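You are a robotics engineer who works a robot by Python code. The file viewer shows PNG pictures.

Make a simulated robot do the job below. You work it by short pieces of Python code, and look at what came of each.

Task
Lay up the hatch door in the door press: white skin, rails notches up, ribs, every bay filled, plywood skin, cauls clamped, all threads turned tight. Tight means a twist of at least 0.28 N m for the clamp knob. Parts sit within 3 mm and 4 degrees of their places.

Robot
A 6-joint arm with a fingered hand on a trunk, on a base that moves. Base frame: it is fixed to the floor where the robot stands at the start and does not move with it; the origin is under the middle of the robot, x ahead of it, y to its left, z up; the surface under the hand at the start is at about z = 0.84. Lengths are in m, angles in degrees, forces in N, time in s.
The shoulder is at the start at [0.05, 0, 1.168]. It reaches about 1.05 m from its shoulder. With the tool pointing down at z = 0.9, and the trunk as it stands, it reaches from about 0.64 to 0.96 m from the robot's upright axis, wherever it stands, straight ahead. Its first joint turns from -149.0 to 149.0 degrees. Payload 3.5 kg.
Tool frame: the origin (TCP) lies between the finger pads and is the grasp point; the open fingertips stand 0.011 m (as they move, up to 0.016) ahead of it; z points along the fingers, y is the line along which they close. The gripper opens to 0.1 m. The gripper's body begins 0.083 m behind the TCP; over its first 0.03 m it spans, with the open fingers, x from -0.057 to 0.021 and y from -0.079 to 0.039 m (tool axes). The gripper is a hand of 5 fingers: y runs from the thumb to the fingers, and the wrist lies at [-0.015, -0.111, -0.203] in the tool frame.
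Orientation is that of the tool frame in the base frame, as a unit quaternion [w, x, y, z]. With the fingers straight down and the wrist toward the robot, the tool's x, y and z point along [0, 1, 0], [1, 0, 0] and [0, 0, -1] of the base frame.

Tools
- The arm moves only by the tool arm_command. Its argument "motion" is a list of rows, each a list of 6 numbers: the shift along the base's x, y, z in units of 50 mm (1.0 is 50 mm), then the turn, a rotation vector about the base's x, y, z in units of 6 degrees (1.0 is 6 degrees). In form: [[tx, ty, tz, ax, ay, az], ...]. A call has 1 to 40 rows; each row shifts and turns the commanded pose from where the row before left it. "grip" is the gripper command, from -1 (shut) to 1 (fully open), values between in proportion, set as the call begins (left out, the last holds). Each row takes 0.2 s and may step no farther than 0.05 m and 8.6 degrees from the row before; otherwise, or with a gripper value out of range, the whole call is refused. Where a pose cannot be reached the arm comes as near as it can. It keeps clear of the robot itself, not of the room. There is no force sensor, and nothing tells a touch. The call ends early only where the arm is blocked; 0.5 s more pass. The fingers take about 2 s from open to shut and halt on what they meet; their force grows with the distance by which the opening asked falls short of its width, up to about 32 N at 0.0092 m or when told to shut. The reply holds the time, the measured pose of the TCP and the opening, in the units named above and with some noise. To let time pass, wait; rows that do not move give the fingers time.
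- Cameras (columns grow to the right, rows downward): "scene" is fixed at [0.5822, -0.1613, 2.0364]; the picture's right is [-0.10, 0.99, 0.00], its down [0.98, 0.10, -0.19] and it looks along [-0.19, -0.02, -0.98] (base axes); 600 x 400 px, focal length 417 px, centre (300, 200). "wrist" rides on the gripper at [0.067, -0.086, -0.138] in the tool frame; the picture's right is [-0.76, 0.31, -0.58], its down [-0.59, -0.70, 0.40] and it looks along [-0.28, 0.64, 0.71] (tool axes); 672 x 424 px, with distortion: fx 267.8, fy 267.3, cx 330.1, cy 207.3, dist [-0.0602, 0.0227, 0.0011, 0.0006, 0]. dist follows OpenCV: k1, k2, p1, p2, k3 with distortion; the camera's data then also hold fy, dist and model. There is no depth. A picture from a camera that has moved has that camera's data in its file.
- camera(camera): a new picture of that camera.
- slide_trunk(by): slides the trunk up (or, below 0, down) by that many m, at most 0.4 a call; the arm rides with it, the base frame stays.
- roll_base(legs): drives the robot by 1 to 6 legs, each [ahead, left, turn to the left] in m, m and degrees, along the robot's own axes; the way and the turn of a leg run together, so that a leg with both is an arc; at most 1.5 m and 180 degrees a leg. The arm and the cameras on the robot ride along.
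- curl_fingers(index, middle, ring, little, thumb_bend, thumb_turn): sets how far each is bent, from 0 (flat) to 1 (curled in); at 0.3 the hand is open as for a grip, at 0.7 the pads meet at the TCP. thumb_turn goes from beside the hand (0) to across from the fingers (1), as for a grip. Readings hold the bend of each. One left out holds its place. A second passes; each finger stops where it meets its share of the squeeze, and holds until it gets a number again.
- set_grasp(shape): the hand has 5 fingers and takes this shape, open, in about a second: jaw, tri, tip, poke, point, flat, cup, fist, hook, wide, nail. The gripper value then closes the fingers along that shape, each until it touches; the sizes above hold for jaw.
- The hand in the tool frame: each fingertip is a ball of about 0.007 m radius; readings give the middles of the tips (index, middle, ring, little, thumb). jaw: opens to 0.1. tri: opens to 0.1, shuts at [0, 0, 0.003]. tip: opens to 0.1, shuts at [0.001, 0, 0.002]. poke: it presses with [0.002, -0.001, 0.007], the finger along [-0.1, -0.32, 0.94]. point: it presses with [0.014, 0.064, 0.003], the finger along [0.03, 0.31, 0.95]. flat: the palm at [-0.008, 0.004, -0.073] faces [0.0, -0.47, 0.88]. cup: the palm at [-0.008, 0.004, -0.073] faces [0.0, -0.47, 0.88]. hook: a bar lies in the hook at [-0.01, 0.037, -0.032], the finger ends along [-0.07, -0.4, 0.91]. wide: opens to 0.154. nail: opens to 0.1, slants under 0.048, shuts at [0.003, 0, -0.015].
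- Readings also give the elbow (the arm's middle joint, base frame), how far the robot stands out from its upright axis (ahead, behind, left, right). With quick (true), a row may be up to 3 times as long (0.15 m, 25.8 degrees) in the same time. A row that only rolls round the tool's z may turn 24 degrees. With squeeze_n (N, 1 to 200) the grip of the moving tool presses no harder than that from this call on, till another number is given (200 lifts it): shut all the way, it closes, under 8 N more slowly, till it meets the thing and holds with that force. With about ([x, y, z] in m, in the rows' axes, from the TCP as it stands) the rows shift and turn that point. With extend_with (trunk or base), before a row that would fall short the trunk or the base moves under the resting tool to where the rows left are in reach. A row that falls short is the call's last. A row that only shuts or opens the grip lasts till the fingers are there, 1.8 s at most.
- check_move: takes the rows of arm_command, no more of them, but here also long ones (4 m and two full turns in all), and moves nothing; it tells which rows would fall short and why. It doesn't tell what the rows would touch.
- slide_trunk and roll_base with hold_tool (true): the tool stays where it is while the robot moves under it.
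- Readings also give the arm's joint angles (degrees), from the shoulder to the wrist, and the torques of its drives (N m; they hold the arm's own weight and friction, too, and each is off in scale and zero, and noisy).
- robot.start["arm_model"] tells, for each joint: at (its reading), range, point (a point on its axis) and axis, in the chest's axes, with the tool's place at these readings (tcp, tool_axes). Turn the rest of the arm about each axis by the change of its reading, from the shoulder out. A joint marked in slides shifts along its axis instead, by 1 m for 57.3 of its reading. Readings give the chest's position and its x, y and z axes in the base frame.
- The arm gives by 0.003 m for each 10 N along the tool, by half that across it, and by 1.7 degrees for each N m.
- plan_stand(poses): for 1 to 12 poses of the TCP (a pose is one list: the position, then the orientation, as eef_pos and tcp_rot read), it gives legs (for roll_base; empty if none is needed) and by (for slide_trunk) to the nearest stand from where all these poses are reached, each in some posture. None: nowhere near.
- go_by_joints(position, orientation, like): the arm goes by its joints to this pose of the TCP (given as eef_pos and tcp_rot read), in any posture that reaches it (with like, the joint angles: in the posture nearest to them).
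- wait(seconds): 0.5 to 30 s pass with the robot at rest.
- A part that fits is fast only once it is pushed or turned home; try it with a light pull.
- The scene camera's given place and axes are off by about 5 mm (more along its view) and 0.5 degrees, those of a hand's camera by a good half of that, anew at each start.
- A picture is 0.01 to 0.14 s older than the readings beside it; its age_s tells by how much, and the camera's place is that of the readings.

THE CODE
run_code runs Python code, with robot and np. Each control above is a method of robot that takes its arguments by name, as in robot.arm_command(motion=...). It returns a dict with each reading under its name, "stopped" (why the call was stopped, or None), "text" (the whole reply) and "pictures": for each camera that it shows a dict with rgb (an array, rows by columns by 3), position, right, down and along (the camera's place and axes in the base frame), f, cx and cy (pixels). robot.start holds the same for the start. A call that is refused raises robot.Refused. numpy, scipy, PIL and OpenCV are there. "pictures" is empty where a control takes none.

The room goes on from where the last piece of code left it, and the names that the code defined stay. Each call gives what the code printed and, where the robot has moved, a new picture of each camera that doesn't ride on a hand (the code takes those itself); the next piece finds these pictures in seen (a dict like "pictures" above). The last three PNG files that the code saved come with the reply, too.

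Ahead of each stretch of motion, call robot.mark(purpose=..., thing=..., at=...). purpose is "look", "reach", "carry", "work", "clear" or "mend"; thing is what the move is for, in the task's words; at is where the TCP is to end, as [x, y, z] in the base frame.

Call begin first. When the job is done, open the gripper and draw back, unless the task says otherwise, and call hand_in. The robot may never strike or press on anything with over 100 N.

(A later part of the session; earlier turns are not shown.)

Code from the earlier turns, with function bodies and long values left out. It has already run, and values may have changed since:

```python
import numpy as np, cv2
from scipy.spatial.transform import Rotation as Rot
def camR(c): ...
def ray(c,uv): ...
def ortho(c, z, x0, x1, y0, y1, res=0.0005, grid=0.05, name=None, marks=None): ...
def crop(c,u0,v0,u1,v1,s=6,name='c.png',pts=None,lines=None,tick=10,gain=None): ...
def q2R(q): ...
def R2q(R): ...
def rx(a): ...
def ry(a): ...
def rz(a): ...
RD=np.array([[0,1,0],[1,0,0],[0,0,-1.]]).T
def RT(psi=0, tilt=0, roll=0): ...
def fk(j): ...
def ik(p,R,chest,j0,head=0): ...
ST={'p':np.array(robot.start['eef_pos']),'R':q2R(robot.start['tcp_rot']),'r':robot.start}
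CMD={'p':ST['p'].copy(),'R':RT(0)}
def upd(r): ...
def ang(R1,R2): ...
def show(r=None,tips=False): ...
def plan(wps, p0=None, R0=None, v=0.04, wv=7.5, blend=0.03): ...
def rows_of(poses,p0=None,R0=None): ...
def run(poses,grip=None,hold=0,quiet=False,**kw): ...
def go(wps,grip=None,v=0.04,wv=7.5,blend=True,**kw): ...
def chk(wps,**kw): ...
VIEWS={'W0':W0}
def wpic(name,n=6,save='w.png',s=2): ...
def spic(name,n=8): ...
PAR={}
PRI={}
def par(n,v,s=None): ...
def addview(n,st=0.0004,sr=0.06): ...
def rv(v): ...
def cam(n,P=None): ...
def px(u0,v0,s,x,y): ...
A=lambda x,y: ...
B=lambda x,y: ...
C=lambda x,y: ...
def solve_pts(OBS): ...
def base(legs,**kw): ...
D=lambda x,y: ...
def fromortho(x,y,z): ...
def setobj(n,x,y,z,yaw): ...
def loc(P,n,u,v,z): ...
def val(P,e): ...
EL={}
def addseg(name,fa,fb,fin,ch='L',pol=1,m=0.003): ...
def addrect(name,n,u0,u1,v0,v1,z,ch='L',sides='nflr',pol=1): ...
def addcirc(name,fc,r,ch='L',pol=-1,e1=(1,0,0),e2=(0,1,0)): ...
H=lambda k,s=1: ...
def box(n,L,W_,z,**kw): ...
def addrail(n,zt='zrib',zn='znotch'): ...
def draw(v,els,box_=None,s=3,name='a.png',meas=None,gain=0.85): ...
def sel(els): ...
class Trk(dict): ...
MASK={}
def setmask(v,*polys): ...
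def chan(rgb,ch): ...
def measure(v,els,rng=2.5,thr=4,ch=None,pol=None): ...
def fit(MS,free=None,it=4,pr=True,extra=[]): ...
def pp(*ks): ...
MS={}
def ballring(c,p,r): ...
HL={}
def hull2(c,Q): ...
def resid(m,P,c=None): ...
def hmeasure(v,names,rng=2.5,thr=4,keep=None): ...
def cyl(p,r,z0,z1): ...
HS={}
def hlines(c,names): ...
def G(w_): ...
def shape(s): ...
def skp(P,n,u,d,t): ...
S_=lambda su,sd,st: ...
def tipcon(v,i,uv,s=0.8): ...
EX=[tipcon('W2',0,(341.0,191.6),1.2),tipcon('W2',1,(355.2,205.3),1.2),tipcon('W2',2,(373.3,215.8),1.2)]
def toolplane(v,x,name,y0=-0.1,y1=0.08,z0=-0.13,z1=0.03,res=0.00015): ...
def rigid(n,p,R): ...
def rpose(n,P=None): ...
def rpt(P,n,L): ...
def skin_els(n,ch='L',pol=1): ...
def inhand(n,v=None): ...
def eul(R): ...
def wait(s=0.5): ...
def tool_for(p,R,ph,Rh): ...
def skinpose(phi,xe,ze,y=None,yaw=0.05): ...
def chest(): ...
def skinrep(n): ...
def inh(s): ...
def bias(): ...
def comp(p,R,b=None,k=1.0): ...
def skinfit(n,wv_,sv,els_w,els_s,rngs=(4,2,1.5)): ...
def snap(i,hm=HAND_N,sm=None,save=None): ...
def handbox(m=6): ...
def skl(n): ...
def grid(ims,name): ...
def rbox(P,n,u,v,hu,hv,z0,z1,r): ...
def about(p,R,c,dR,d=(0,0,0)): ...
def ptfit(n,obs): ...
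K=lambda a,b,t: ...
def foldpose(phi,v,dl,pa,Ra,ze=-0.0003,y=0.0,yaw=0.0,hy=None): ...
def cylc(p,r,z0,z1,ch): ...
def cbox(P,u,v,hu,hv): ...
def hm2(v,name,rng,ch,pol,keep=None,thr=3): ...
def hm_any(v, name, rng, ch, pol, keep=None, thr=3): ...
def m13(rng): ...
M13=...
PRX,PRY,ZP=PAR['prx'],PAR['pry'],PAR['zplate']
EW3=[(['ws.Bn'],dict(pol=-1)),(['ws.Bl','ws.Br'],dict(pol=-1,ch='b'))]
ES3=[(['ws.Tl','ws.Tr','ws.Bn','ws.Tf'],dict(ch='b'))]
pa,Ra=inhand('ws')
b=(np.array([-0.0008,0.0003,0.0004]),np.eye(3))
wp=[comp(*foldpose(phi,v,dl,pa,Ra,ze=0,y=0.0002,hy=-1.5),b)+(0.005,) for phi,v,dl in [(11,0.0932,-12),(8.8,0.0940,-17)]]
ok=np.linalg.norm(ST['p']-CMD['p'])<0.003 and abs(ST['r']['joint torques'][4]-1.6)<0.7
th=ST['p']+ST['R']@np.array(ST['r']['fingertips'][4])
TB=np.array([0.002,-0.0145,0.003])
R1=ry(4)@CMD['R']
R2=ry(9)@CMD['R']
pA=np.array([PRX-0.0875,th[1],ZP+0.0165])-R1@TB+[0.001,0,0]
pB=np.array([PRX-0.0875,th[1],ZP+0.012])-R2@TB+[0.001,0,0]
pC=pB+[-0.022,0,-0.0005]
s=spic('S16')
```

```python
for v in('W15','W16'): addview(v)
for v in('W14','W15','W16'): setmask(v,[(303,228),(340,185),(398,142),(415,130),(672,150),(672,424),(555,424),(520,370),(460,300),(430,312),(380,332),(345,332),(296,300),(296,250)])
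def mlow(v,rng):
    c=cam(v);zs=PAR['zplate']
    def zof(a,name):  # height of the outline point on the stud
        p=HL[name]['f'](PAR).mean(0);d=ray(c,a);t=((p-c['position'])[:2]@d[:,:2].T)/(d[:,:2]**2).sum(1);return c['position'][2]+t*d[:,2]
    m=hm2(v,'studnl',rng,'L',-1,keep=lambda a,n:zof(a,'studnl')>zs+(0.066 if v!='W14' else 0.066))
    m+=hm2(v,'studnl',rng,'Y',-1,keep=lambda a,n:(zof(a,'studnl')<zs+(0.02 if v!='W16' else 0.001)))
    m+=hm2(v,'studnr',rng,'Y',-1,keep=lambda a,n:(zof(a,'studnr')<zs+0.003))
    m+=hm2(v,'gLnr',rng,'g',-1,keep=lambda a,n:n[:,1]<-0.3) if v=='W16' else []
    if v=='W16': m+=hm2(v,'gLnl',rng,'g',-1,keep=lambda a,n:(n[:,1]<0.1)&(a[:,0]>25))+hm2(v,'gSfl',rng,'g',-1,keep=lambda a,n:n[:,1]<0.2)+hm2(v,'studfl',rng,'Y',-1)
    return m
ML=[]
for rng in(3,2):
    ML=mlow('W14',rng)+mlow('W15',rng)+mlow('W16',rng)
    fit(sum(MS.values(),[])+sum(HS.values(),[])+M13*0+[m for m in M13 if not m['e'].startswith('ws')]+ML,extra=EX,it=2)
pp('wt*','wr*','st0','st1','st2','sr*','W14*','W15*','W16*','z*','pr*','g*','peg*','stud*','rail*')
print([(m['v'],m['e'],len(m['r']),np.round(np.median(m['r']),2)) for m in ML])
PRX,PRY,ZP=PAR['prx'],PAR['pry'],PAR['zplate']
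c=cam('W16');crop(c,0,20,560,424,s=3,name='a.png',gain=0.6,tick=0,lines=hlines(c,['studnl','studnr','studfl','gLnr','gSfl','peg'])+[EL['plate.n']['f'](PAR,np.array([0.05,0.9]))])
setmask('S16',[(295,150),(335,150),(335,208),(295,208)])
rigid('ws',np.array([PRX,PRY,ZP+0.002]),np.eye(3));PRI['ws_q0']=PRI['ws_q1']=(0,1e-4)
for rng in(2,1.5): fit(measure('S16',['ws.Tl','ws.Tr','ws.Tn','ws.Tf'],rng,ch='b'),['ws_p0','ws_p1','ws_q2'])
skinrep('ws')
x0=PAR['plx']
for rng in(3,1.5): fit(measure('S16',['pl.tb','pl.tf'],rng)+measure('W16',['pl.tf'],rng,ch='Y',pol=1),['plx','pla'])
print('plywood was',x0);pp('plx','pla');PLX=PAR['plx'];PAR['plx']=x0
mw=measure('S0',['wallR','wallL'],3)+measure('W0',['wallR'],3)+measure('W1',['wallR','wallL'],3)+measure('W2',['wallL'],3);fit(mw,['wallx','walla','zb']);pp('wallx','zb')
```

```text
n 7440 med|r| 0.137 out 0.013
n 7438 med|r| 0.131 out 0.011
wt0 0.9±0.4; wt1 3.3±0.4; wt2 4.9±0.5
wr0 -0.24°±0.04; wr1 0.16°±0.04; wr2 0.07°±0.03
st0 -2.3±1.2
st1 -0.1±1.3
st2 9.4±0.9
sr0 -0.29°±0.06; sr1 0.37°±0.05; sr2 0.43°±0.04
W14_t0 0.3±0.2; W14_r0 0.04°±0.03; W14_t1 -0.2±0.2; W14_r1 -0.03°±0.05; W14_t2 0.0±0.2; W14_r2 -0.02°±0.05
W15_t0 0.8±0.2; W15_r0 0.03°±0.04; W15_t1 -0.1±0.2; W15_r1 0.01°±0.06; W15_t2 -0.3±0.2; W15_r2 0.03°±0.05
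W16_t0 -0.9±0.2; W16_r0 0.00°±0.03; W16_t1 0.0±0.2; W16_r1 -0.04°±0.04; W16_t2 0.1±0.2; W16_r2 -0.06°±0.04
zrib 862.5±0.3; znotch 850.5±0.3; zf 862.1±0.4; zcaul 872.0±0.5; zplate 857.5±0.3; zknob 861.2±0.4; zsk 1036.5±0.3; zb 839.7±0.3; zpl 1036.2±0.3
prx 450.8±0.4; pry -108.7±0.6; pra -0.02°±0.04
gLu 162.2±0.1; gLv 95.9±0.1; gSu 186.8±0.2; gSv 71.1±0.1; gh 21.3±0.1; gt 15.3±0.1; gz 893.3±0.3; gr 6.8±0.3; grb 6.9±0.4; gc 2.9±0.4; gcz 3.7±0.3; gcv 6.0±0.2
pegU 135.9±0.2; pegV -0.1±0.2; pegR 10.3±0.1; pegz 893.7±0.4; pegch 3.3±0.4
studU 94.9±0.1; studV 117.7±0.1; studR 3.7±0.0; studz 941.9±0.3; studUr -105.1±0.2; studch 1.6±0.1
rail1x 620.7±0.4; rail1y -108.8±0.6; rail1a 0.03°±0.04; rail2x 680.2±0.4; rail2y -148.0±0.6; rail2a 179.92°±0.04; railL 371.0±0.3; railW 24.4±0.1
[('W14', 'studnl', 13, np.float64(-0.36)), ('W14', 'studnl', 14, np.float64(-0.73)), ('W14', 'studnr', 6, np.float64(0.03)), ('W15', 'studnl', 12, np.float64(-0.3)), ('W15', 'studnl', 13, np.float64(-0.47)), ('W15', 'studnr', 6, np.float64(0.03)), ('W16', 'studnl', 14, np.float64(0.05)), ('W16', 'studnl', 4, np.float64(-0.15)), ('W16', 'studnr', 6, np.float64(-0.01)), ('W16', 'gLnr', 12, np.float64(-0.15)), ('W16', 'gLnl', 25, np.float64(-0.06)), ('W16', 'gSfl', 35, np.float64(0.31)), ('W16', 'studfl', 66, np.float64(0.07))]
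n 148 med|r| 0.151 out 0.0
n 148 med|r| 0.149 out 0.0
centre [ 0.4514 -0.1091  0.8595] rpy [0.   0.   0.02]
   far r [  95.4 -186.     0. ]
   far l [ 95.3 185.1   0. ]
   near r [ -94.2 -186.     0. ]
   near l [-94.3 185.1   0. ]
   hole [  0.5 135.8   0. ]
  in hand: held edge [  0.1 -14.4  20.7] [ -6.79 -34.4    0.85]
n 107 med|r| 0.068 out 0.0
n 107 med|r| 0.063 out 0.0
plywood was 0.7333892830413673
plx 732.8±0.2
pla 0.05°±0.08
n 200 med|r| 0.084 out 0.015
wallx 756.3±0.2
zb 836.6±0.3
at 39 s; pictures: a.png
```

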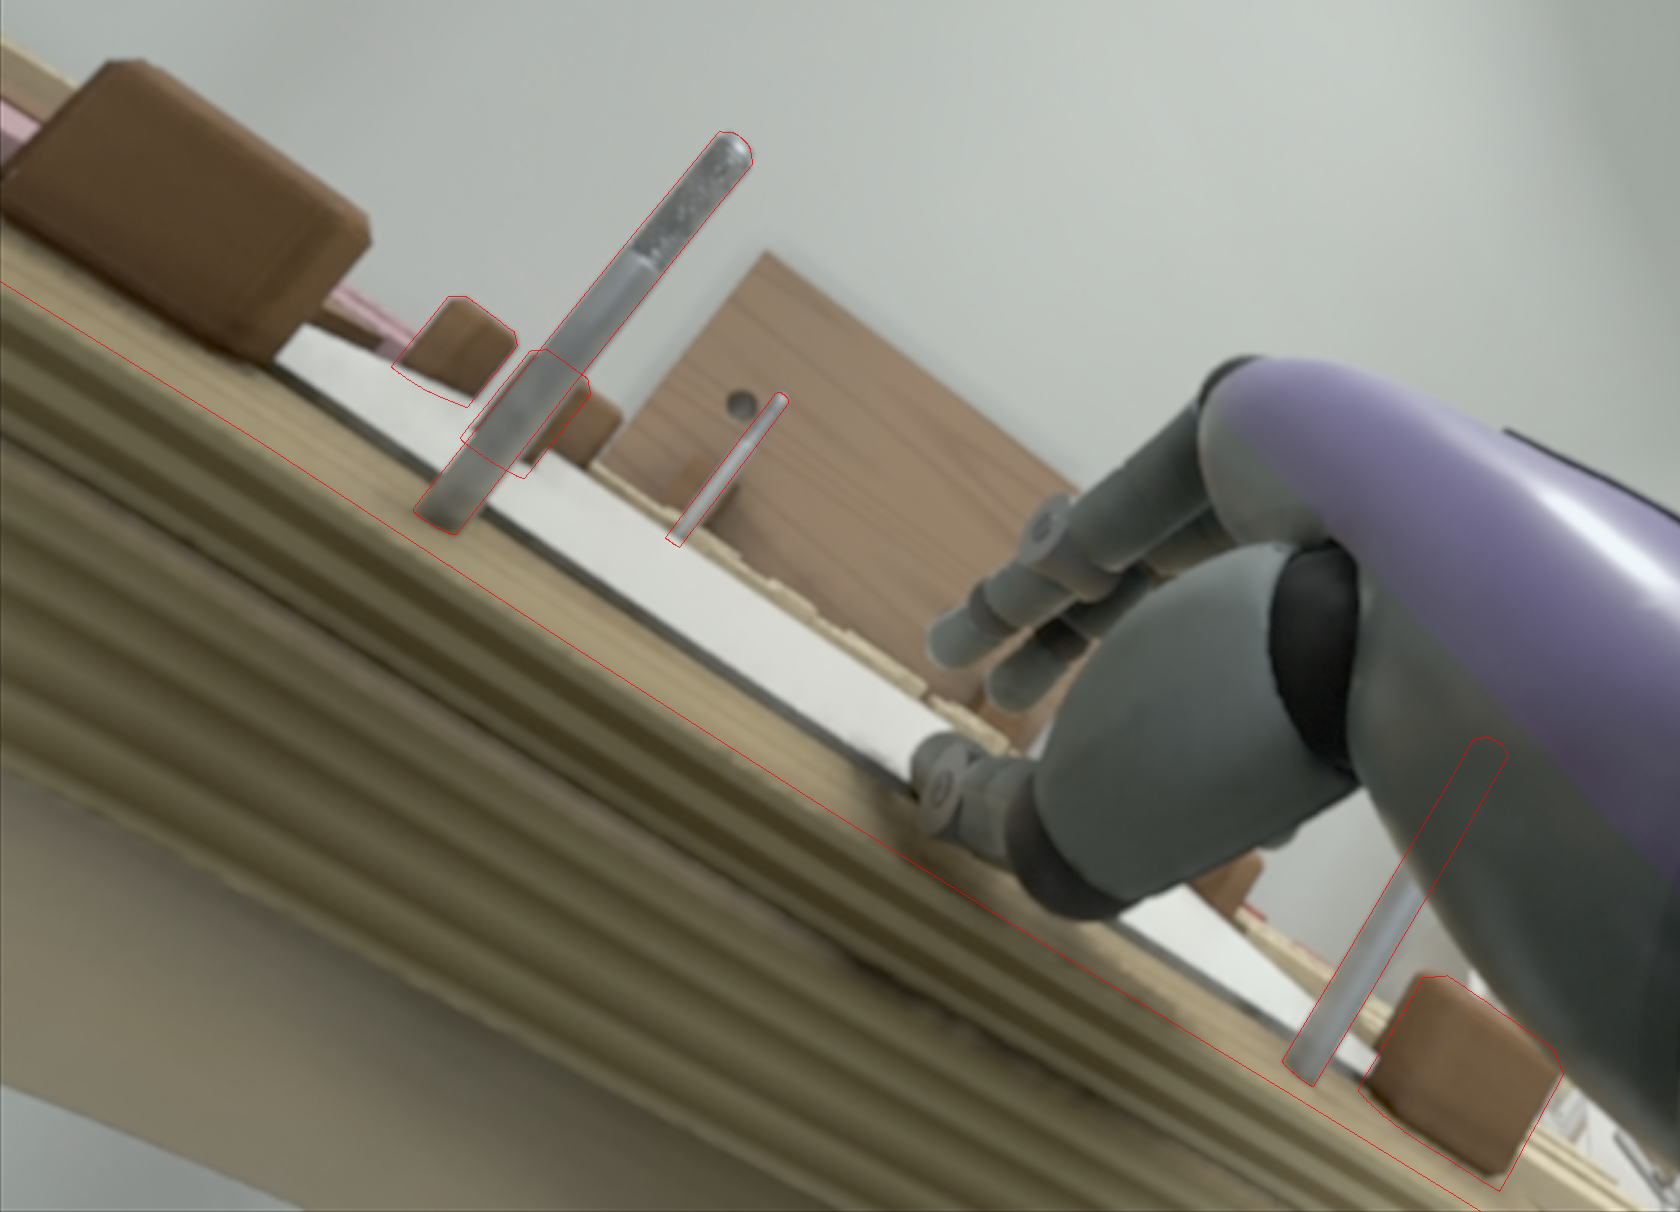

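```python
BD=np.array([-0.001,0.0012,0.0003])
x,y=PAR['rail1x'],PAR['rail1y']
wp=[((0.375,-0.11,0.93),RT(0,42)),((0.47,-0.11,0.96),RT(0,18)),((0.58,-0.11,0.95),RT(0,3)),(np.array([x,y,0.895])-BD,RT(0),0.02)]
robot.mark(purpose='reach',thing='rail',at=[x,y,0.857])
go(wp,grip=G(0.032),wv=8);show(tips=True)
snap(17,save=None)
m=measure('W17',['rail1','rail2'],3);fit(m,['W17*']);pp('W17*')
draw('W17',['rail1','rail2'],None,2,'w.png')
```

```text
t 42.9 p [0.6226, -0.1084, 0.8931] err mm [ 0.9  1.6 -1.6] deg [ 0.16 -0.16 -0.  ] w 0.0321 stop None
  j [38.6, 84.5, 0.0, 13.7, 26.8, -56.9, -47.9] tq [2.37, 23.21, 0.01, -1.71, 0.9, 0.55, -0.08] base [-0.1008, 0.322, 0.2] chest z 1.1675
t 42.9 p [0.6226, -0.1084, 0.8931] err mm [ 0.9  1.6 -1.6] deg [ 0.16 -0.16 -0.  ] w 0.0321 stop None
  j [38.6, 84.5, 0.0, 13.7, 26.8, -56.9, -47.9] tq [2.37, 23.21, 0.01, -1.71, 0.9, 0.55, -0.08] base [-0.1008, 0.322, 0.2] chest z 1.1675
  tips [[0.0093, 0.0234, 0.0038], [-0.008, 0.0235, 0.0046], [-0.0244, -0.016, -0.0413], [-0.0333, -0.0162, -0.0489], [0.0, -0.0241, 0.0032]] bend [0.57, 0.58, 0.93, 0.96, 0.57, 1.0]
n 603 med|r| 0.151 out 0.005
W17_t0 -0.1±0.1; W17_r0 0.06°±0.02; W17_t1 -0.7±0.1; W17_r1 0.06°±0.04; W17_t2 0.9±0.1; W17_r2 0.01°±0.02
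at 43 s; pictures: scene, w.png
```

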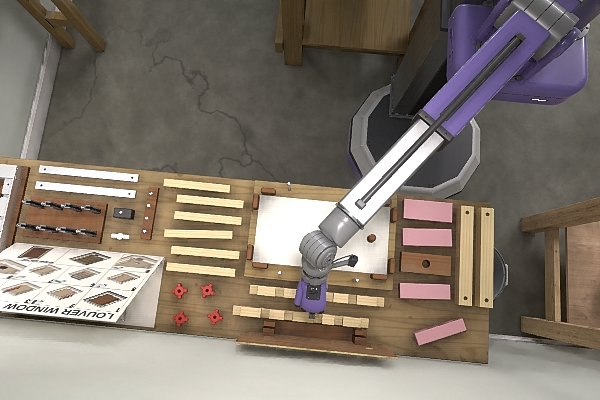

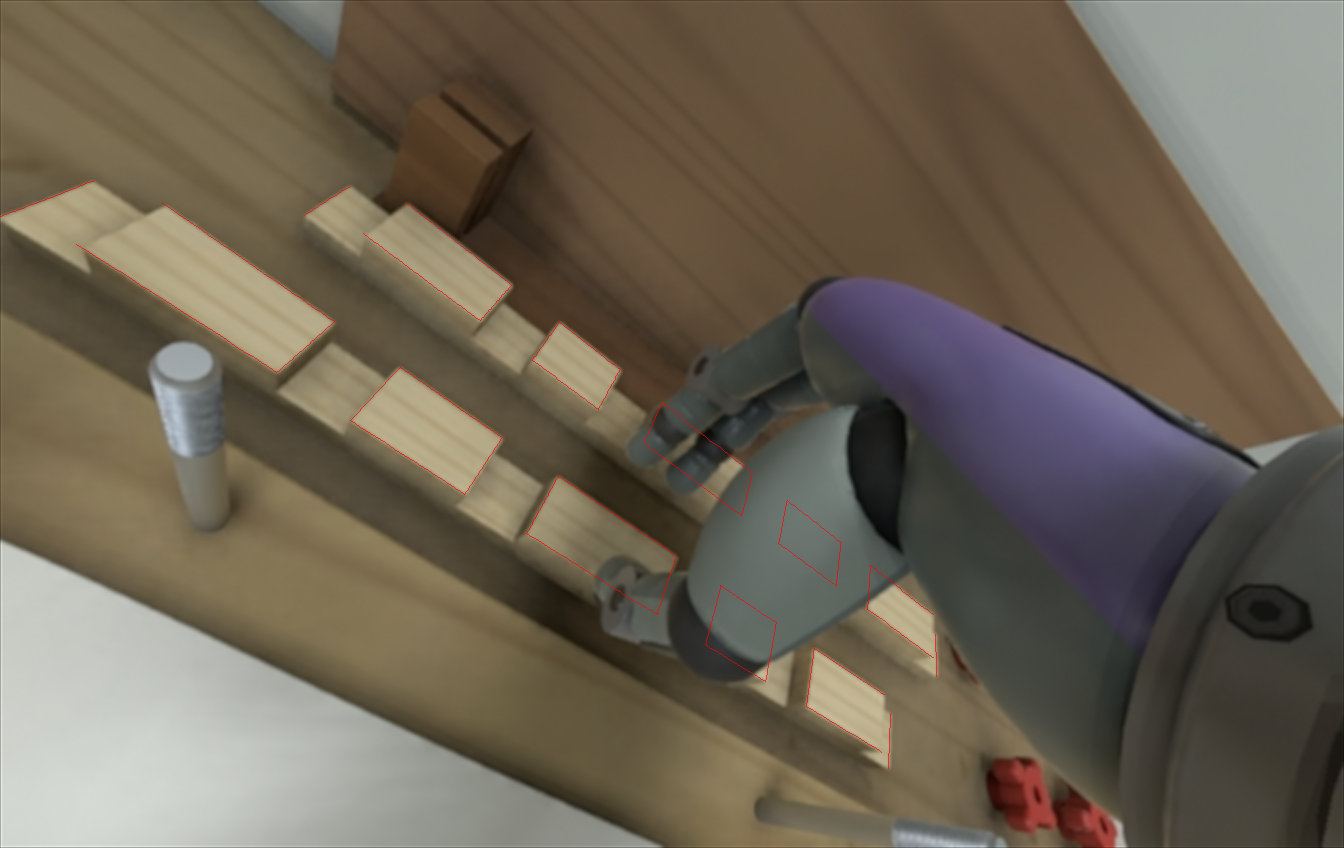

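```python
HAND_M=np.array([(306,218),(345,172),(398,142),(415,130),(672,150),(672,424),(555,424),(520,370),(460,295),(430,312),(380,346),(345,346),(294,318),(292,274),(335,262)],np.int32)
setmask('W17',HAND_M)
MS['W17']=measure('W17',['rail1','rail2'],1.5);HS['W17']=hm2('W17','studfl',3,'Y',-1)
def allfit(it=2,more=[]): return fit(sum(MS.values(),[])+sum(HS.values(),[])+[m for m in M13 if not m['e'].startswith('ws')]+ML+more,extra=EX,it=it)
allfit();pp('wt*','W17*','zrib','zplate','pr*','stud*','rail*')
def to(p,R,v=0.008,via=[],grip=None,k=1.0,**kw):
    pc,Rc=comp(np.array(p,float),R,None,k)
    return go(list(via)+[(pc,Rc,v)],grip=grip,**kw)
def grab(sq=15,extra=0):
    r=robot.arm_command(motion=[[0.]*6]*(1+extra),grip=-1,squeeze_n=sq);upd(r);show(tips=True)
x,y=PAR['rail1x'],PAR['rail1y']
to((x+0.0003,y,0.8575),RT(0),0.012)
grab(15)
wpic('W18')
```

```text
n 8106 med|r| 0.125 out 0.013
wt0 1.0±0.4; wt1 3.3±0.4; wt2 4.5±0.4
W17_t0 -0.0±0.3; W17_r0 0.03°±0.03; W17_t1 -0.4±0.2; W17_r1 0.06°±0.04; W17_t2 0.6±0.2; W17_r2 0.01°±0.03
zrib 862.4±0.3
zplate 857.4±0.3
prx 450.5±0.3; pry -108.5±0.5; pra -0.01°±0.03
studU 95.0±0.1; studV 117.7±0.1; studR 3.8±0.0; studz 941.9±0.3; studUr -105.2±0.1; studch 1.6±0.1
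rail1x 620.5±0.3; rail1y -108.5±0.6; rail1a 0.03°±0.04; rail2x 680.1±0.3; rail2y -147.7±0.6; rail2a 179.92°±0.04; railL 371.2±0.3; railW 24.4±0.1
t 43.9 p [0.6188, -0.109, 0.8583] err mm [-1.   1.1 -0.8] deg [ 0.24 -0.24 -0.  ] w 0.0315 stop None
  j [38.7, 81.6, 0.0, 13.8, 27.7, -54.5, -49.5] tq [2.59, 21.85, 0.06, -3.37, 0.54, 0.18, 0.01] base [-0.1008, 0.322, 0.2] chest z 1.1675
t 45.3 p [0.6186, -0.109, 0.8578] err mm [-1.2  1.1 -1.3] deg [ 0.32 -0.32 -0.  ] w 0.023 stop None
  j [38.7, 81.6, 0.0, 13.8, 27.7, -54.4, -49.6] tq [2.49, 23.89, 0.11, -2.79, 0.96, 0.63, -0.03] base [-0.1008, 0.322, 0.2] chest z 1.1675
  tips [[0.0086, 0.0169, 0.0031], [-0.0091, 0.0182, 0.0026], [-0.0244, -0.018, -0.0469], [-0.0322, -0.0167, -0.0563], [0.0003, -0.017, 0.0017]] bend [0.63, 0.62, 0.97, 1.0, 0.61, 1.0]
at 45 s; pictures: scene, w.png
```

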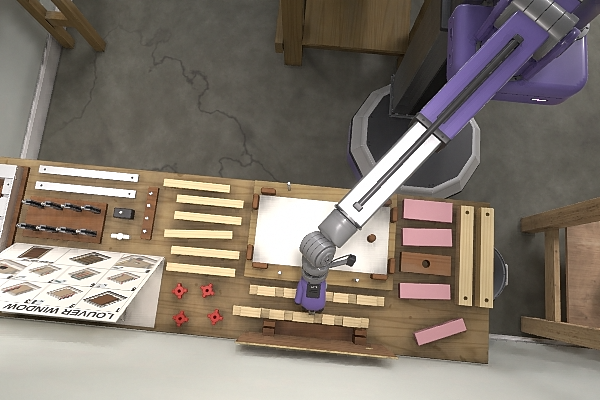

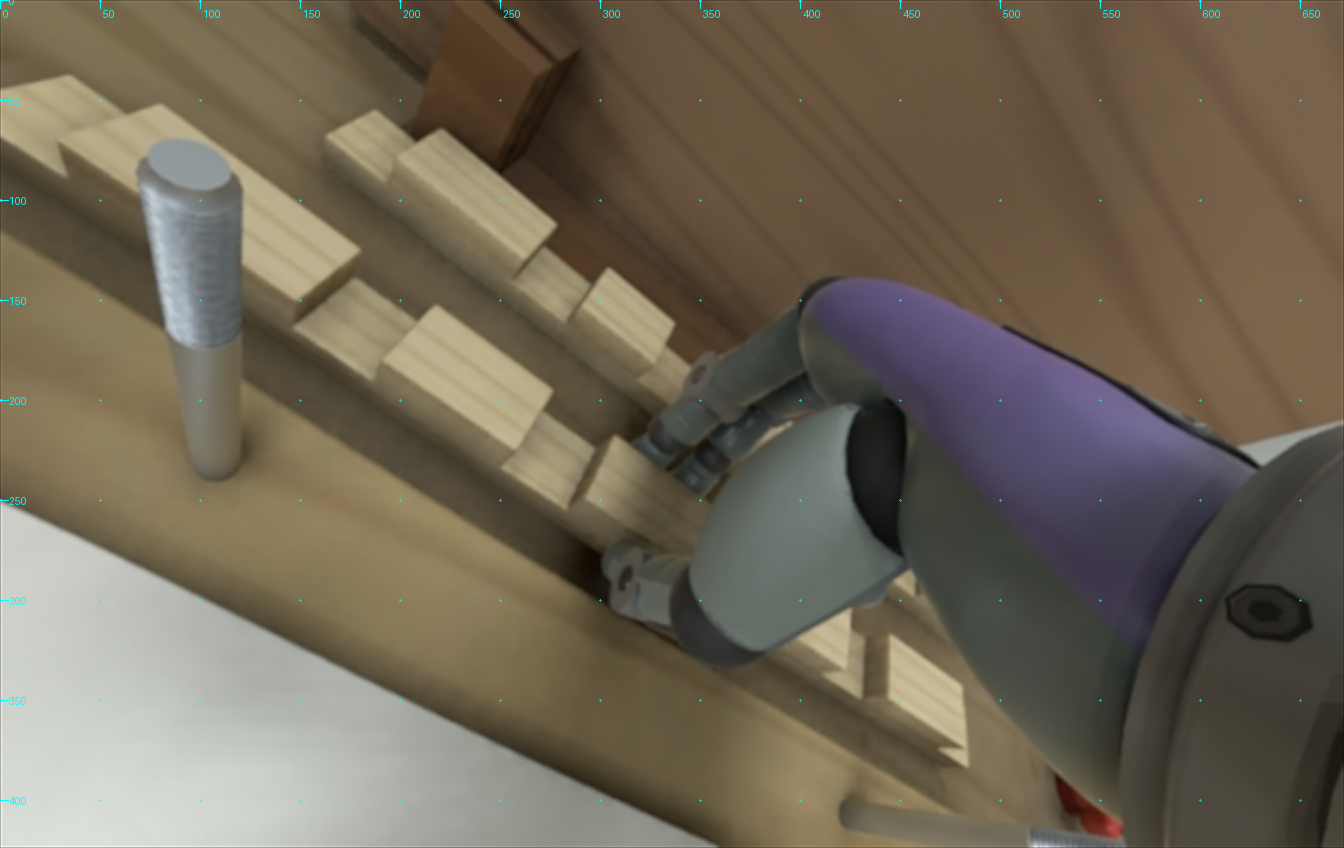

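```python
NB=[-0.163,PAR['n1'],PAR['n2'],PAR['n3'],PAR['n4'],PAR['n5'],PAR['n6'],PAR['n7'],PAR['n8'],0.163];print(np.round(NB,4))
RW,RL=PAR['railW'],PAR['railL']
def rrect(name,n,x0,x1,y0,y1,z,sides='nflr',ch='L',pol=1):
    c_=lambda a,b:(lambda P:rpt(P,n,(a,b,z)))
    S={'n':((x0,y0),(x0,y1)),'f':((x1,y0),(x1,y1)),'r':((x0,y0),(x1,y0)),'l':((x0,y1),(x1,y1))}
    for s in sides: addseg(name+'.'+s,c_(*S[s][0]),c_(*S[s][1]),c_((x0+x1)/2,(y0+y1)/2),ch,pol)
def rail_els(n):
    for i in range(5): rrect(n+'.b%d'%i,n,-RW/2,RW/2,NB[2*i],NB[2*i+1],0,sides={0:'nfl',4:'nfr'}.get(i,'nflr'))
    rrect(n+'.e0',n,-RW/2,RW/2,-RL/2,NB[0],-0.012,sides='r');rrect(n+'.e1',n,-RW/2,RW/2,NB[9],RL/2,-0.012,sides='l')
rail_els('RA');rail_els('RB')
addview('W18');setmask('W18',HAND_M,[(65,65),(125,65),(125,245),(90,245)])
rigid('RA',(PAR['rail1x'],PAR['rail1y'],PAR['zrib']),rz(0))
m=measure('W18',['rail2'],3)+hm2('W18','studfl',3,'Y',-1)*0;fit(m,['W18*']);pp('W18*')
for rng in(4,2): fit(measure('W18',['RA'],rng),['RA_*'])
def rep(n):
    p,R=rpose(n);a,b=inhand(n);print(n,'rel press',np.round((p-[PRX,PRY,ZP])*1000,1),'rpy',eul(R),'| in hand',np.round(a*1000,1),eul(RD@b))
PRX,PRY,ZP=PAR['prx'],PAR['pry'],PAR['zplate']
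rep('RA');pa,Ra=inhand('RA')
tp,tR=tool_for(np.array([PRX+0.0815,PRY,0.8935+0.024+0.004]),np.eye(3),pa,Ra)
robot.mark(purpose='carry',thing='rail',at=[float(x) for x in tp])
p0=CMD['p']
go([(p0+[0,0,0.02],None,0.012),((p0[0]-0.005,p0[1],0.985),None,0.035),((tp[0]+0.003,tp[1]-0.001,0.985),tR,0.03),(tp-BD,tR,0.018)],hold=1);show(tips=True)
snap(19,hm=HAND_M,sm=handbox())
rigid('RA',ST['p']+ST['R']@pa,ST['R']@Ra)
for rng in(4,2,1.5): fit(measure('W19',['RA'],rng),['RA_*'])
rep('RA')
c=cam('W19');draw('W19',['RA','rail2'],None,2,'w.png')
```

```text
[-0.163  -0.1149 -0.091  -0.0589 -0.0351  0.0212  0.045   0.085   0.1088
  0.163 ]
n 186 med|r| 0.162 out 0.0
W18_t0 -0.1±0.2; W18_r0 0.01°±0.04; W18_t1 0.4±0.2; W18_r1 0.07°±0.05; W18_t2 -0.4±0.2; W18_r2 0.04°±0.05
n 358 med|r| 0.085 out 0.003
n 356 med|r| 0.083 out 0.0
RA rel press [169.1  -0.2   5.8] rpy [-0.13  1.46  0.18] | in hand [ 0.4  1.  -5.3] [-0.29  1.62  0.18]
t 48.1 p [0.5306, -0.1089, 0.915] err mm [-1.6  1.1 -0.8] deg [ 0.27  0.08 -0.14] w 0.0229 stop None
  j [43.9, 85.4, 0.0, 9.5, 30.3, -59.6, -53.2] tq [2.19, 22.05, 0.14, -1.7, 1.03, 0.64, 0.0] base [-0.1008, 0.322, 0.2] chest z 1.1675
t 48.1 p [0.5306, -0.1089, 0.915] err mm [-1.6  1.1 -0.8] deg [ 0.27  0.08 -0.14] w 0.0229 stop None
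  j [43.9, 85.4, 0.0, 9.5, 30.3, -59.6, -53.2] tq [2.19, 22.05, 0.14, -1.7, 1.03, 0.64, 0.0] base [-0.1008, 0.322, 0.2] chest z 1.1675
  tips [[0.0086, 0.0169, 0.0031], [-0.0091, 0.0182, 0.0026], [-0.0235, -0.0203, -0.054], [-0.0317, -0.0169, -0.0634], [0.0003, -0.017, 0.0017]] bend [0.63, 0.62, 1.0, 1.0, 0.62, 1.0]
n 369 med|r| 0.104 out 0.005
n 383 med|r| 0.117 out 0.008
n 381 med|r| 0.126 out 0.005
RA rel press [81.4 -0.9 63.6] rpy [-0.3  -0.32  0.3 ] | in hand [-0.4  1.5 -6. ] [-0.86  1.22  0.62]
at 48 s; pictures: scene, w.png
```

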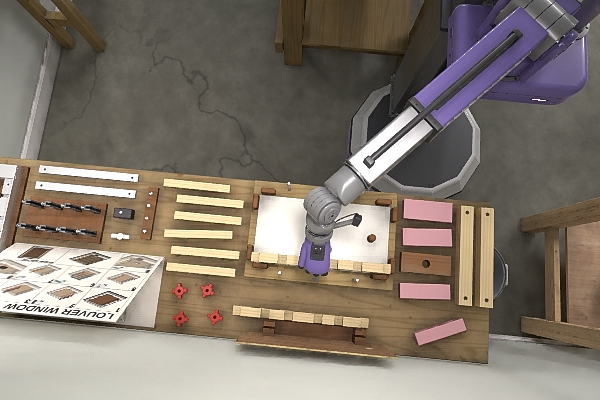

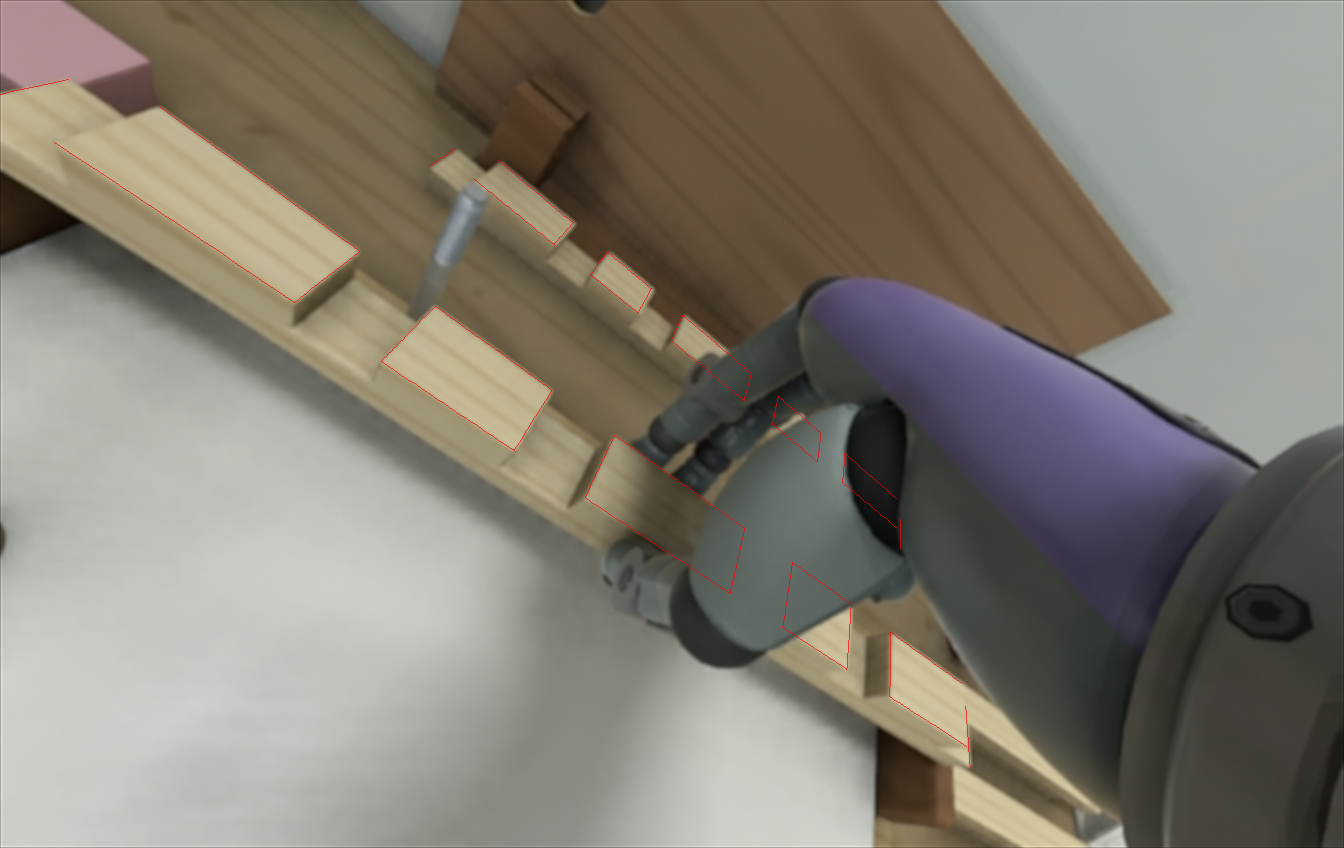

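```python
for rng in(2,1.5):
    m=measure('W19',['RA','rail2'],rng)+hm2('W19','studfl',2,'Y',-1,keep=lambda a,n:a[:,1]<150)+hm2('W19','gSfr',2,'g',-1,keep=lambda a,n:(a[:,1]>385))
    ms=measure('S19',['RA'],rng)
    fit(m+ms,['RA_*','W19*'])
rep('RA');pp('W19*')
pw,Rw=rpose('RA');fit(ms,['RA_p0','RA_p1','RA_q2']);print('scene only');rep('RA');rigid('RA',pw,Rw)
draw('S19',['RA'],(235,235,410,290),8,'b.png')
```

```text
n 660 med|r| 0.151 out 0.023
n 651 med|r| 0.151 out 0.018
RA rel press [82.1  0.  62.9] rpy [-0.22 -0.22  0.3 ] | in hand [ 0.5  2.2 -5.2] [-0.77  1.33  0.62]
W19_t0 0.9±0.1; W19_r0 0.09°±0.03; W19_t1 0.7±0.1; W19_r1 0.13°±0.04; W19_t2 -0.5±0.2; W19_r2 0.00°±0.02
n 66 med|r| 0.274 out 0.0
scene only
RA rel press [82.8  0.3 62.9] rpy [-0.22 -0.22  0.12] | in hand [ 0.8  2.8 -5.2] [-0.78  1.32  0.44]
at 48 s; pictures: b.png
```

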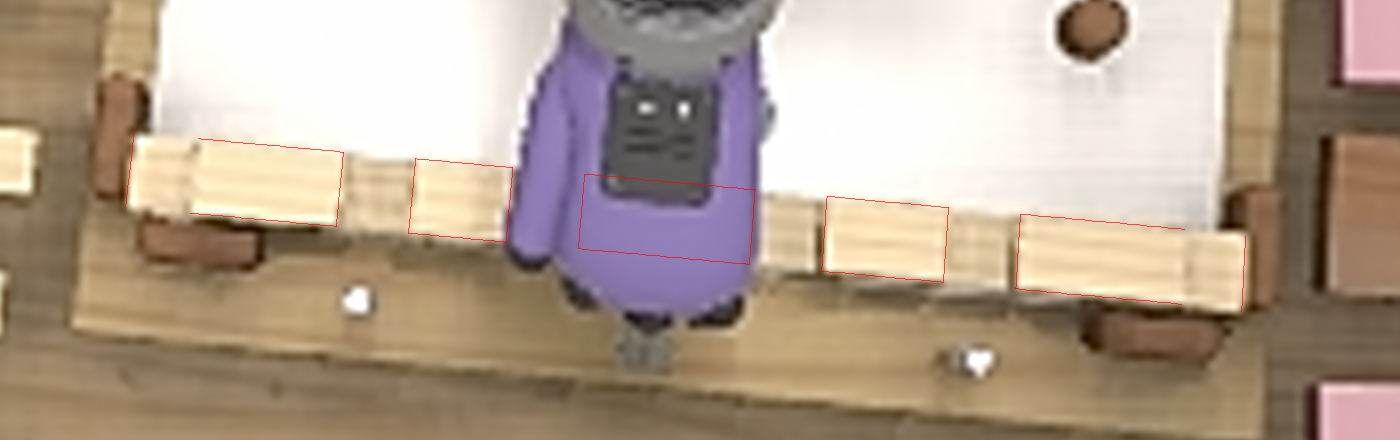

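```python
def objmove(n,ptarget,Rtarget):
    # command pose that takes object n from its measured pose to the target
    p,R=rpose(n);dR=Rtarget@R.T
    return ptarget+dR@(CMD['p']-p),dR@CMD['R']
PC=np.array([PRX,PRY,ZP])
t1=objmove('RA',PC+[0.0808,-0.0001,0.052],rz(0.05));t2=objmove('RA',PC+[0.0815,-0.0001,0.0295],rz(0.05));t3=objmove('RA',PC+[0.0838,-0.0001,0.0275],rz(0.05))
tq0=np.array(ST['r']['joint torques']);e0=ST['p']-CMD['p'];pa,Ra=inhand('RA')
robot.mark(purpose='carry',thing='rail',at=[float(x) for x in t3[0]])
go([t1+(0.004,)])
def hfit(n,i,els=None,hm=HAND_M,rngs=(4,2,1.5),save=None):
    v='W%s'%i;wpic(v,save=None);addview(v);setmask(v,hm,[(420,270),(470,270),(470,310),(420,310)])
    rigid(n,ST['p']+ST['R']@pa,ST['R']@Ra)
    for rng in rngs: fit(measure(v,els or [n],rng),[n+'_*'],pr=rng==rngs[-1])
    rep(n)
    if save: draw(v,els or [n],None,2,save)
hfit('RA',20)
a,b=inhand('RA');ok=ang(b,Ra)<0.6;print(ang(b,Ra),ok)
if ok:
    go([t2+(0.006,),t3+(0.002,)]);hfit('RA',21,save='w.png')
```

```text
t 49.1 p [0.5305, -0.1082, 0.9047] err mm [-0.3  1.9 -0.3] deg [-0.03 -0.06  0.11] w 0.0229 stop None
  j [43.9, 84.4, 0.0, 9.5, 30.6, -58.7, -53.7] tq [2.14, 21.43, 0.07, -2.04, 1.09, 0.55, -0.03] base [-0.1008, 0.322, 0.2] chest z 1.1675
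n 387 med|r| 0.129 out 0.008
RA rel press [80.5  0.2 51.9] rpy [-0.06 -0.55  0.12] | in hand [ 0.   0.6 -4.5] [-0.54  0.91  0.44]
0.5071942094211696 True
t 50.5 p [0.5318, -0.1088, 0.8812] err mm [-2.   1.3  0.7] deg [-0.03 -0.06  0.11] w 0.0229 stop None
  j [43.8, 82.4, 0.0, 9.8, 31.2, -56.9, -54.9] tq [2.3, 21.65, 0.04, -1.66, 1.12, 0.85, -0.06] base [-0.1008, 0.322, 0.2] chest z 1.1675
n 385 med|r| 0.166 out 0.003
RA rel press [83.3 -0.7 28.3] rpy [-0.39  0.24  0.02] | in hand [-0.3  2.1 -4.5] [-0.87  1.7   0.33]
at 51 s; pictures: scene, w.png
```

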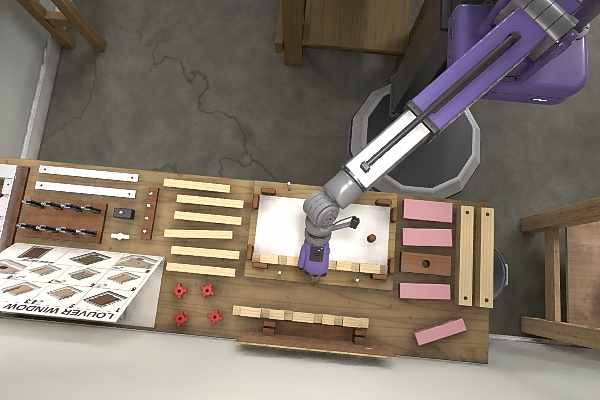

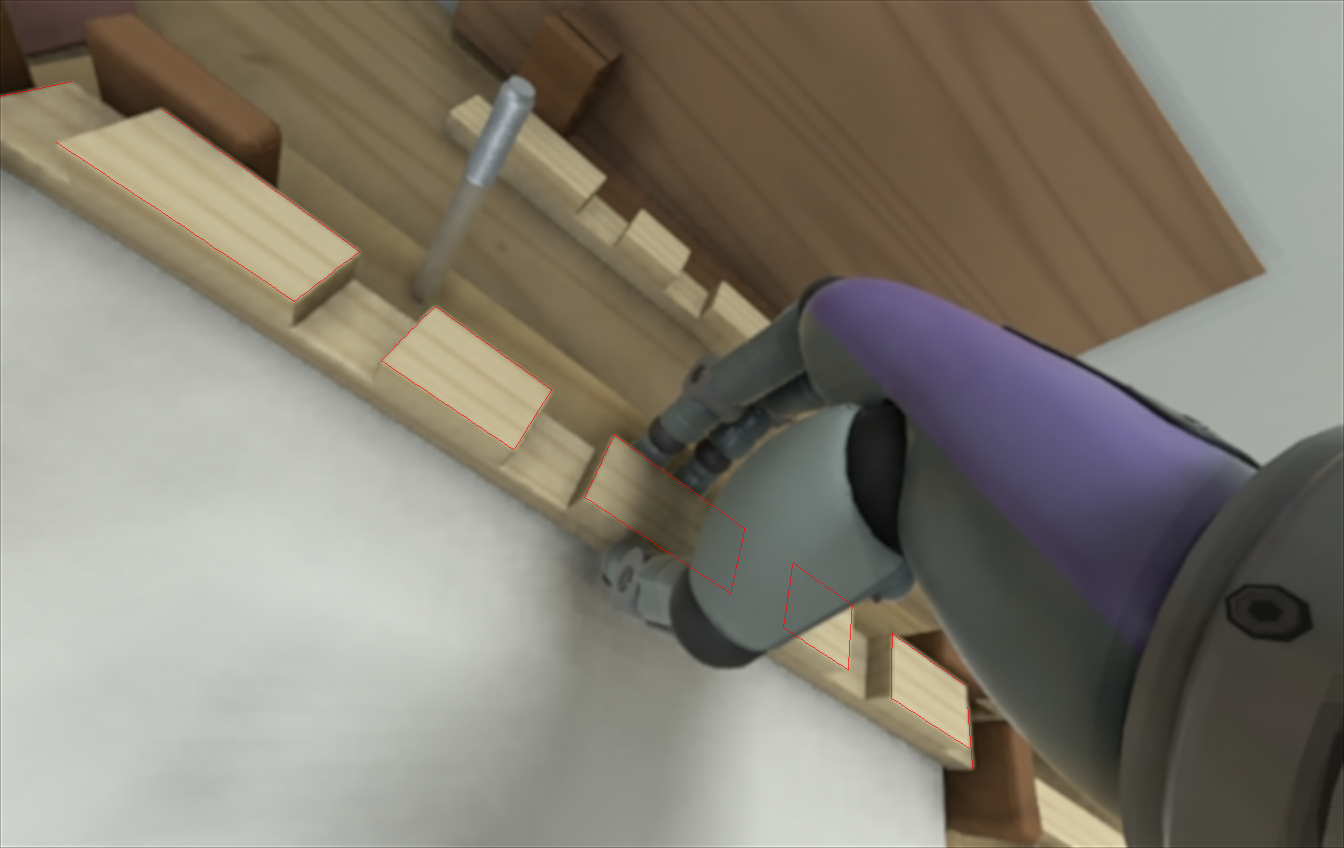

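```python
Ws=[v for v in VIEWS if v[0]=='W']
MP=np.mean([VIEWS[v]['tR'].T@(VIEWS[v]['position']-VIEWS[v]['tp']) for v in Ws],0);MR=Rot.from_matrix([VIEWS[v]['tR'].T@camR(VIEWS[v]).T for v in Ws]).mean().as_matrix()
print(MP,np.std([VIEWS[v]['tR'].T@(VIEWS[v]['position']-VIEWS[v]['tp']) for v in Ws],0))
def tcp_of(v):
    # TCP pose at the picture, with the view's fitted correction
    c=VIEWS[v];g=lambda k:np.array([PAR.get(v+k+str(i),0.) for i in range(3)])
    Rc=camR(c).T;u,_,vt=np.linalg.svd(Rc);R=rv(g('_r'))@u@vt@MR.T
    return c['position']+g('_t')-R@MP,R
def inhandv(n,v):
    p,R=rpose(n);tp,tR=tcp_of(v);return tR.T@(p-tp),tR.T@R
for v in('W19','W20','W21'): print(v,np.round((tcp_of(v)[0]-VIEWS[v]['tp'])*1000,1))
jj=ST['r']['joint angles']
x,y=PAR['rail2x'],PAR['rail2y']
path=[((0.532,-0.109,0.93),RT(0)),((0.62,-0.13,0.94),RT(0,3)),((x,y,0.895),RT(0,3)),((x,y,0.8595),RT(0,3)),((x-0.005,y,0.93),RT(0,3)),((0.655,-0.14,0.98),RT(0,0)),((0.55,-0.12,0.98),RT(-35)),((0.48,-0.11,0.98),RT(-90)),((0.45,-0.11,0.975),RT(-150)),((0.41,-0.109,0.935),RT(-172)),((0.371,-0.109,0.917),RT(-180)),((0.368,-0.109,0.881),RT(-180))]
for p,R in path:
    j,ok=ik(p,R,chest(),jj,0.2);jj=j;print(p,j,ok)
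rows=rows_of(plan(path,v=0.2,wv=40,blend=False));print(len(rows),robot.check_move(motion=rows)['text'])
```

```text
[ 0.06585809 -0.08560648 -0.13762369] [0.00095951 0.00070453 0.00100219]
W19 [1.3 0.6 0.4]
W20 [-0.1  0.1 -0.4]
W21 [ 1.4 -0.4 -0.5]
(0.532, -0.109, 0.93) [ 43.8  86.9   0.    9.8  28.2 -61.5 -51.7] True
(0.62, -0.13, 0.94) [ 40.8  87.5   0.   13.8  29.4 -58.6 -49.6] True
(np.float64(0.6800842669300083), np.float64(-0.14774858502854366), 0.895) [ 38.9  84.4   0.   17.3  29.4 -55.  -49.4] True
(np.float64(0.6800842669300083), np.float64(-0.14774858502854366), 0.8595) [ 38.9  81.8   0.   17.6  30.4 -52.8 -51. ] True
(np.float64(0.6750842669300083), np.float64(-0.14774858502854366), 0.93) [ 39.1  86.9   0.   16.9  28.7 -57.3 -48.2] True
(0.655, -0.14, 0.98) [ 39.1  91.1   0.   16.2  25.1 -63.1 -44.8] True
(0.55, -0.12, 0.98) [ 38.4  91.3   0.    8.9   2.4 -54.4  -3.9] True
(0.48, -0.11, 0.98) [ 32.3  91.4   0.    7.3 -32.3 -72.5  62.6] True
(0.45, -0.11, 0.975) [  32.1   90.8    0.    12.2  -33.7 -107.2  112.6] True
(0.41, -0.109, 0.935) [  35.6   87.5    0.    12.4  -26.8 -113.8  131.4] True
(0.371, -0.109, 0.917) [  38.4   85.9    0.    11.3  -24.1 -114.6  137.3] True
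(0.368, -0.109, 0.881) [  38.5   82.9    0.    11.4  -23.7 -111.7  138.5] True
7 every row is in reach
fingertips at the last pose, as now bent (base frame): [[0.351, -0.117, 0.878], [0.351, -0.099, 0.878], [0.388, -0.085, 0.935], [0.385, -0.076, 0.944], [0.385, -0.108, 0.879]]
at 51 s; pictures: scene
```

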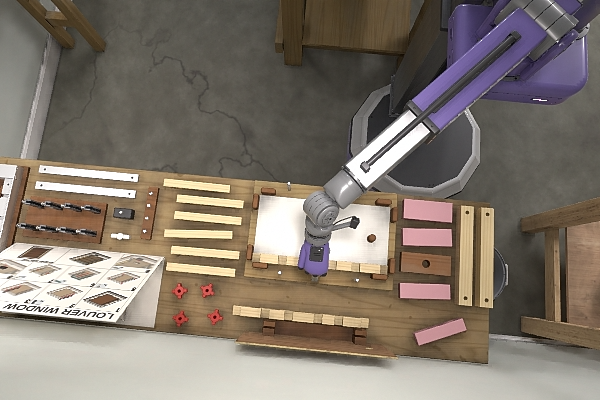

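```python
for v in Ws:
    V=VIEWS[v];print(v,np.round(V['tR'].T@(V['position']-V['tp'])*1000,1),np.round(np.degrees(Rot.from_matrix(V['tR'].T@camR(V).T@MR.T).as_rotvec()),2),'world',np.round((V['position']-V['tp']-V['tR']@MP)*1000,1),V['age_s'],np.round([PAR.get(v+'_t%d'%i,np.nan)*1000 for i in range(3)],1))
r=robot.camera(camera='wrist');print(r['text'])
```

```text
W0 [  65.2  -85.1 -139.3] [-0.04 -0.04 -0.07] world [ 0.5 -0.7  1.7] 0.025 [-0.5 -0.1 -0.8]
W1 [  66.4  -86.1 -138.7] [-0.01  0.11  0.01] world [-0.6  0.4  1.1] 0.042 [ 0.3 -0.2 -0.1]
W2 [  67.   -86.  -136.4] [-0.05  0.04  0.  ] world [-0.7  1.  -1.2] 0.019 [-0.5  0.1  0. ]
W3 [  65.1  -86.7 -137.3] [0.1  0.09 0.07] world [-1.1 -0.8 -0.5] 0.02 [0.3 0.5 0.2]
W4 [  65.5  -85.6 -136.8] [-0.09 -0.19 -0.02] world [ 0.1 -0.4 -0.8] 0.02 [ 0.2  0.1 -0.1]
W5 [  67.4  -86.2 -138.2] [-0.07 -0.06 -0.01] world [-0.7  1.6  0.5] 0.037 [nan nan nan]
W6 [  64.1  -85.1 -137.1] [0.04 0.08 0.02] world [ 0.5 -1.7 -0.5] 0.038 [-0.1  0.4 -0.3]
W6b [  64.1  -85.2 -137.2] [0.04 0.08 0.01] world [ 0.4 -1.7 -0.4] 0.048 [-0.1  0.3 -0.3]
W7 [  64.8  -85.5 -136.9] [-0.04  0.06 -0.14] world [ 0.4 -1.  -0.6] 0.039 [0. 0. 0.]
W8 [  66.7  -83.9 -136. ] [ 0.15 -0.02  0.1 ] world [ 2.3  0.8 -0.5] 0.039 [0. 0. 0.]
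W9 [  66.9  -85.7 -139.5] [-0.03  0.02  0.16] world [-1.   1.   1.6] 0.04 [0. 0. 0.]
W10 [  66.5  -86.2 -136.2] [-0.06 -0.04  0.11] world [ 0.2  0.7 -1.4] 0.04 [0. 0. 0.]
W11 [  65.6  -86.  -139. ] [-0.04  0.18 -0.06] world [-1.  -0.3  1. ] 0.04 [0. 0. 0.]
W12 [  66.1  -86.3 -137.7] [-0.12 -0.02  0.  ] world [-0.6  0.2 -0.3] 0.041 [0. 0. 0.]
W13 [  65.9  -86.8 -138.1] [0.02 0.07 0.05] world [-0.9 -0.1 -0.9] 0.041 [0.3 0.2 0.3]
W14 [  67.9  -86.2 -137.5] [ 0.05 -0.09 -0.04] world [-0.4  2.  -0.6] 0.025 [ 0.2 -0.2  0.1]
W15 [  66.4  -85.3 -137.4] [-0.12  0.04  0.07] world [0.3 0.5 0.2] 0.042 [ 0.9 -0.  -0.4]
W16 [  64.7  -85.  -136.2] [ 0.18  0.07 -0.02] world [ 1.7 -1.  -0.3] 0.043 [-1.   0.1 -0. ]
W17 [  65.2  -85.9 -138.4] [ 0.02 -0.01 -0.  ] world [-0.3 -0.7  0.7] 0.027 [-0.  -0.4  0.6]
W18 [  66.1  -84.8 -138.8] [ 0.1  -0.03  0.12] world [0.8 0.2 1.1] 0.028 [-0.1  0.4 -0.4]
W19 [  65.9  -85.1 -138.5] [ 0.02 -0.29 -0.21] world [0.5 0.  0.9] 0.045 [ 0.9  0.7 -0.5]
W20 [  66.   -85.9 -137.2] [-0.05 -0.01 -0.02] world [-0.3  0.1 -0.5] 0.028 [0. 0. 0.]
W21 [  65.4  -84.4 -137. ] [-0.01 -0.04 -0.14] world [ 1.2 -0.5 -0.6] 0.045 [0. 0. 0.]
taken
at 51 s; pictures: none, as the robot has not moved
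```

```python
MP=np.array([0.0659,-0.0856,-0.1376])
E1=[];E2=[];E3=[]
for v in Ws:
    V=VIEWS[v]
    if 'cp' not in V or v in('W2','W9','W10','W6b'): continue
    p,R=tcp_of(v);Rc=camR(V).T;pc=V['position']-Rc@MR.T@MP
    E1.append(V['tp']-V['cp']);E2.append(pc-V['cp']);E3.append(p-V['cp'])
    print(v,np.round(E1[-1]*1e3,1),np.round(E2[-1]*1e3,1),np.round(E3[-1]*1e3,1),np.round(np.degrees(Rot.from_matrix(R@V['cR'].T).as_rotvec()),2))
for E in(E1,E2,E3): print(np.round(np.mean(E,0)*1e3,2),np.round(np.std(E,0)*1e3,2))
```

```text
W1 [-1.3  0.5  1.4] [-1.9  1.1  2.4] [-1.7  0.9  2.3] [-0.08  0.28 -0.15]
W3 [ 0.1  1.6 -0.1] [-1.3  0.9 -0.9] [-1.   1.6 -0.7] [ 0.06 -0.18  0.11]
W4 [-1.6  1.3  1.2] [-1.3  0.5  0.8] [-1.2  0.7  0.5] [0.06 0.   0.08]
W5 [-1.2  0.6 -0.1] [-1.7  2.   0.6] [-1.7  2.   0.6] [0.02 0.07 0.09]
W6 [-1.4  1.7  0.1] [-1.   0.1 -0.5] [-1.2  0.6 -0.9] [-0.19 -0.1  -0.04]
W7 [-0.7  2.2 -0.7] [-0.   1.5 -1.2] [-0.   1.5 -1.2] [-0.06 -0.18 -0.17]
W8 [-2.   0.7 -0.9] [-0.   1.2 -1.9] [-0.   1.2 -1.9] [-0.07 -0.04 -0.16]
W11 [ 1.1  0.8 -0.9] [0.3 1.  0.1] [0.3 1.  0.1] [ 0.1  -0.07  0.06]
W12 [ 0.3  1.8 -0.3] [-0.2  1.9 -0.2] [-0.2  1.9 -0.2] [ 0.09 -0.24 -0.03]
W13 [-1.5  1.5  0.4] [-2.4  1.5 -0.7] [-2.1  1.7 -0.2] [-0.02 -0.52 -0.36]
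W14 [-0.6 -0.1  0.4] [-1.1  1.7 -0.3] [-0.9  1.5 -0.2] [-0.06 -0.   -0.17]
W15 [-2.4  0.7  0.5] [-2.1  1.2  0.9] [-1.2  1.2  0.5] [ 0.03 -0.24 -0.01]
W16 [-1.   1.8  0.5] [ 0.7  1.  -0.4] [-0.3  0.9 -0.2] [ 0.27 -0.16  0.16]
W17 [ 0.9  1.6 -1.6] [ 0.6  0.8 -0.9] [ 0.4  0.5 -0.4] [ 0.18 -0.08  0.01]
W18 [-1.2  1.1 -1.3] [-0.8  1.  -0.2] [-1.1  1.5 -0.8] [ 0.3  -0.16 -0.08]
W19 [-1.6  1.1 -0.8] [-0.9  0.7  0.4] [-0.2  1.6 -0.4] [0.07 0.23 0.07]
W20 [-0.3  1.9 -0.3] [-0.5  2.  -0.6] [-0.5  2.  -0.6] [-0.03 -0.11  0.13]
W21 [-2.   1.3  0.7] [-0.6  0.9  0.3] [-0.6  0.9  0.3] [-0.07 -0.07  0.25]
[-0.92  1.23 -0.1 ] [0.97 0.58 0.8 ]
[-0.79  1.16 -0.13] [0.88 0.51 0.91]
[-0.73  1.29 -0.19] [0.7  0.46 0.86]
at 51 s; pictures: none, as the robot has not moved
```

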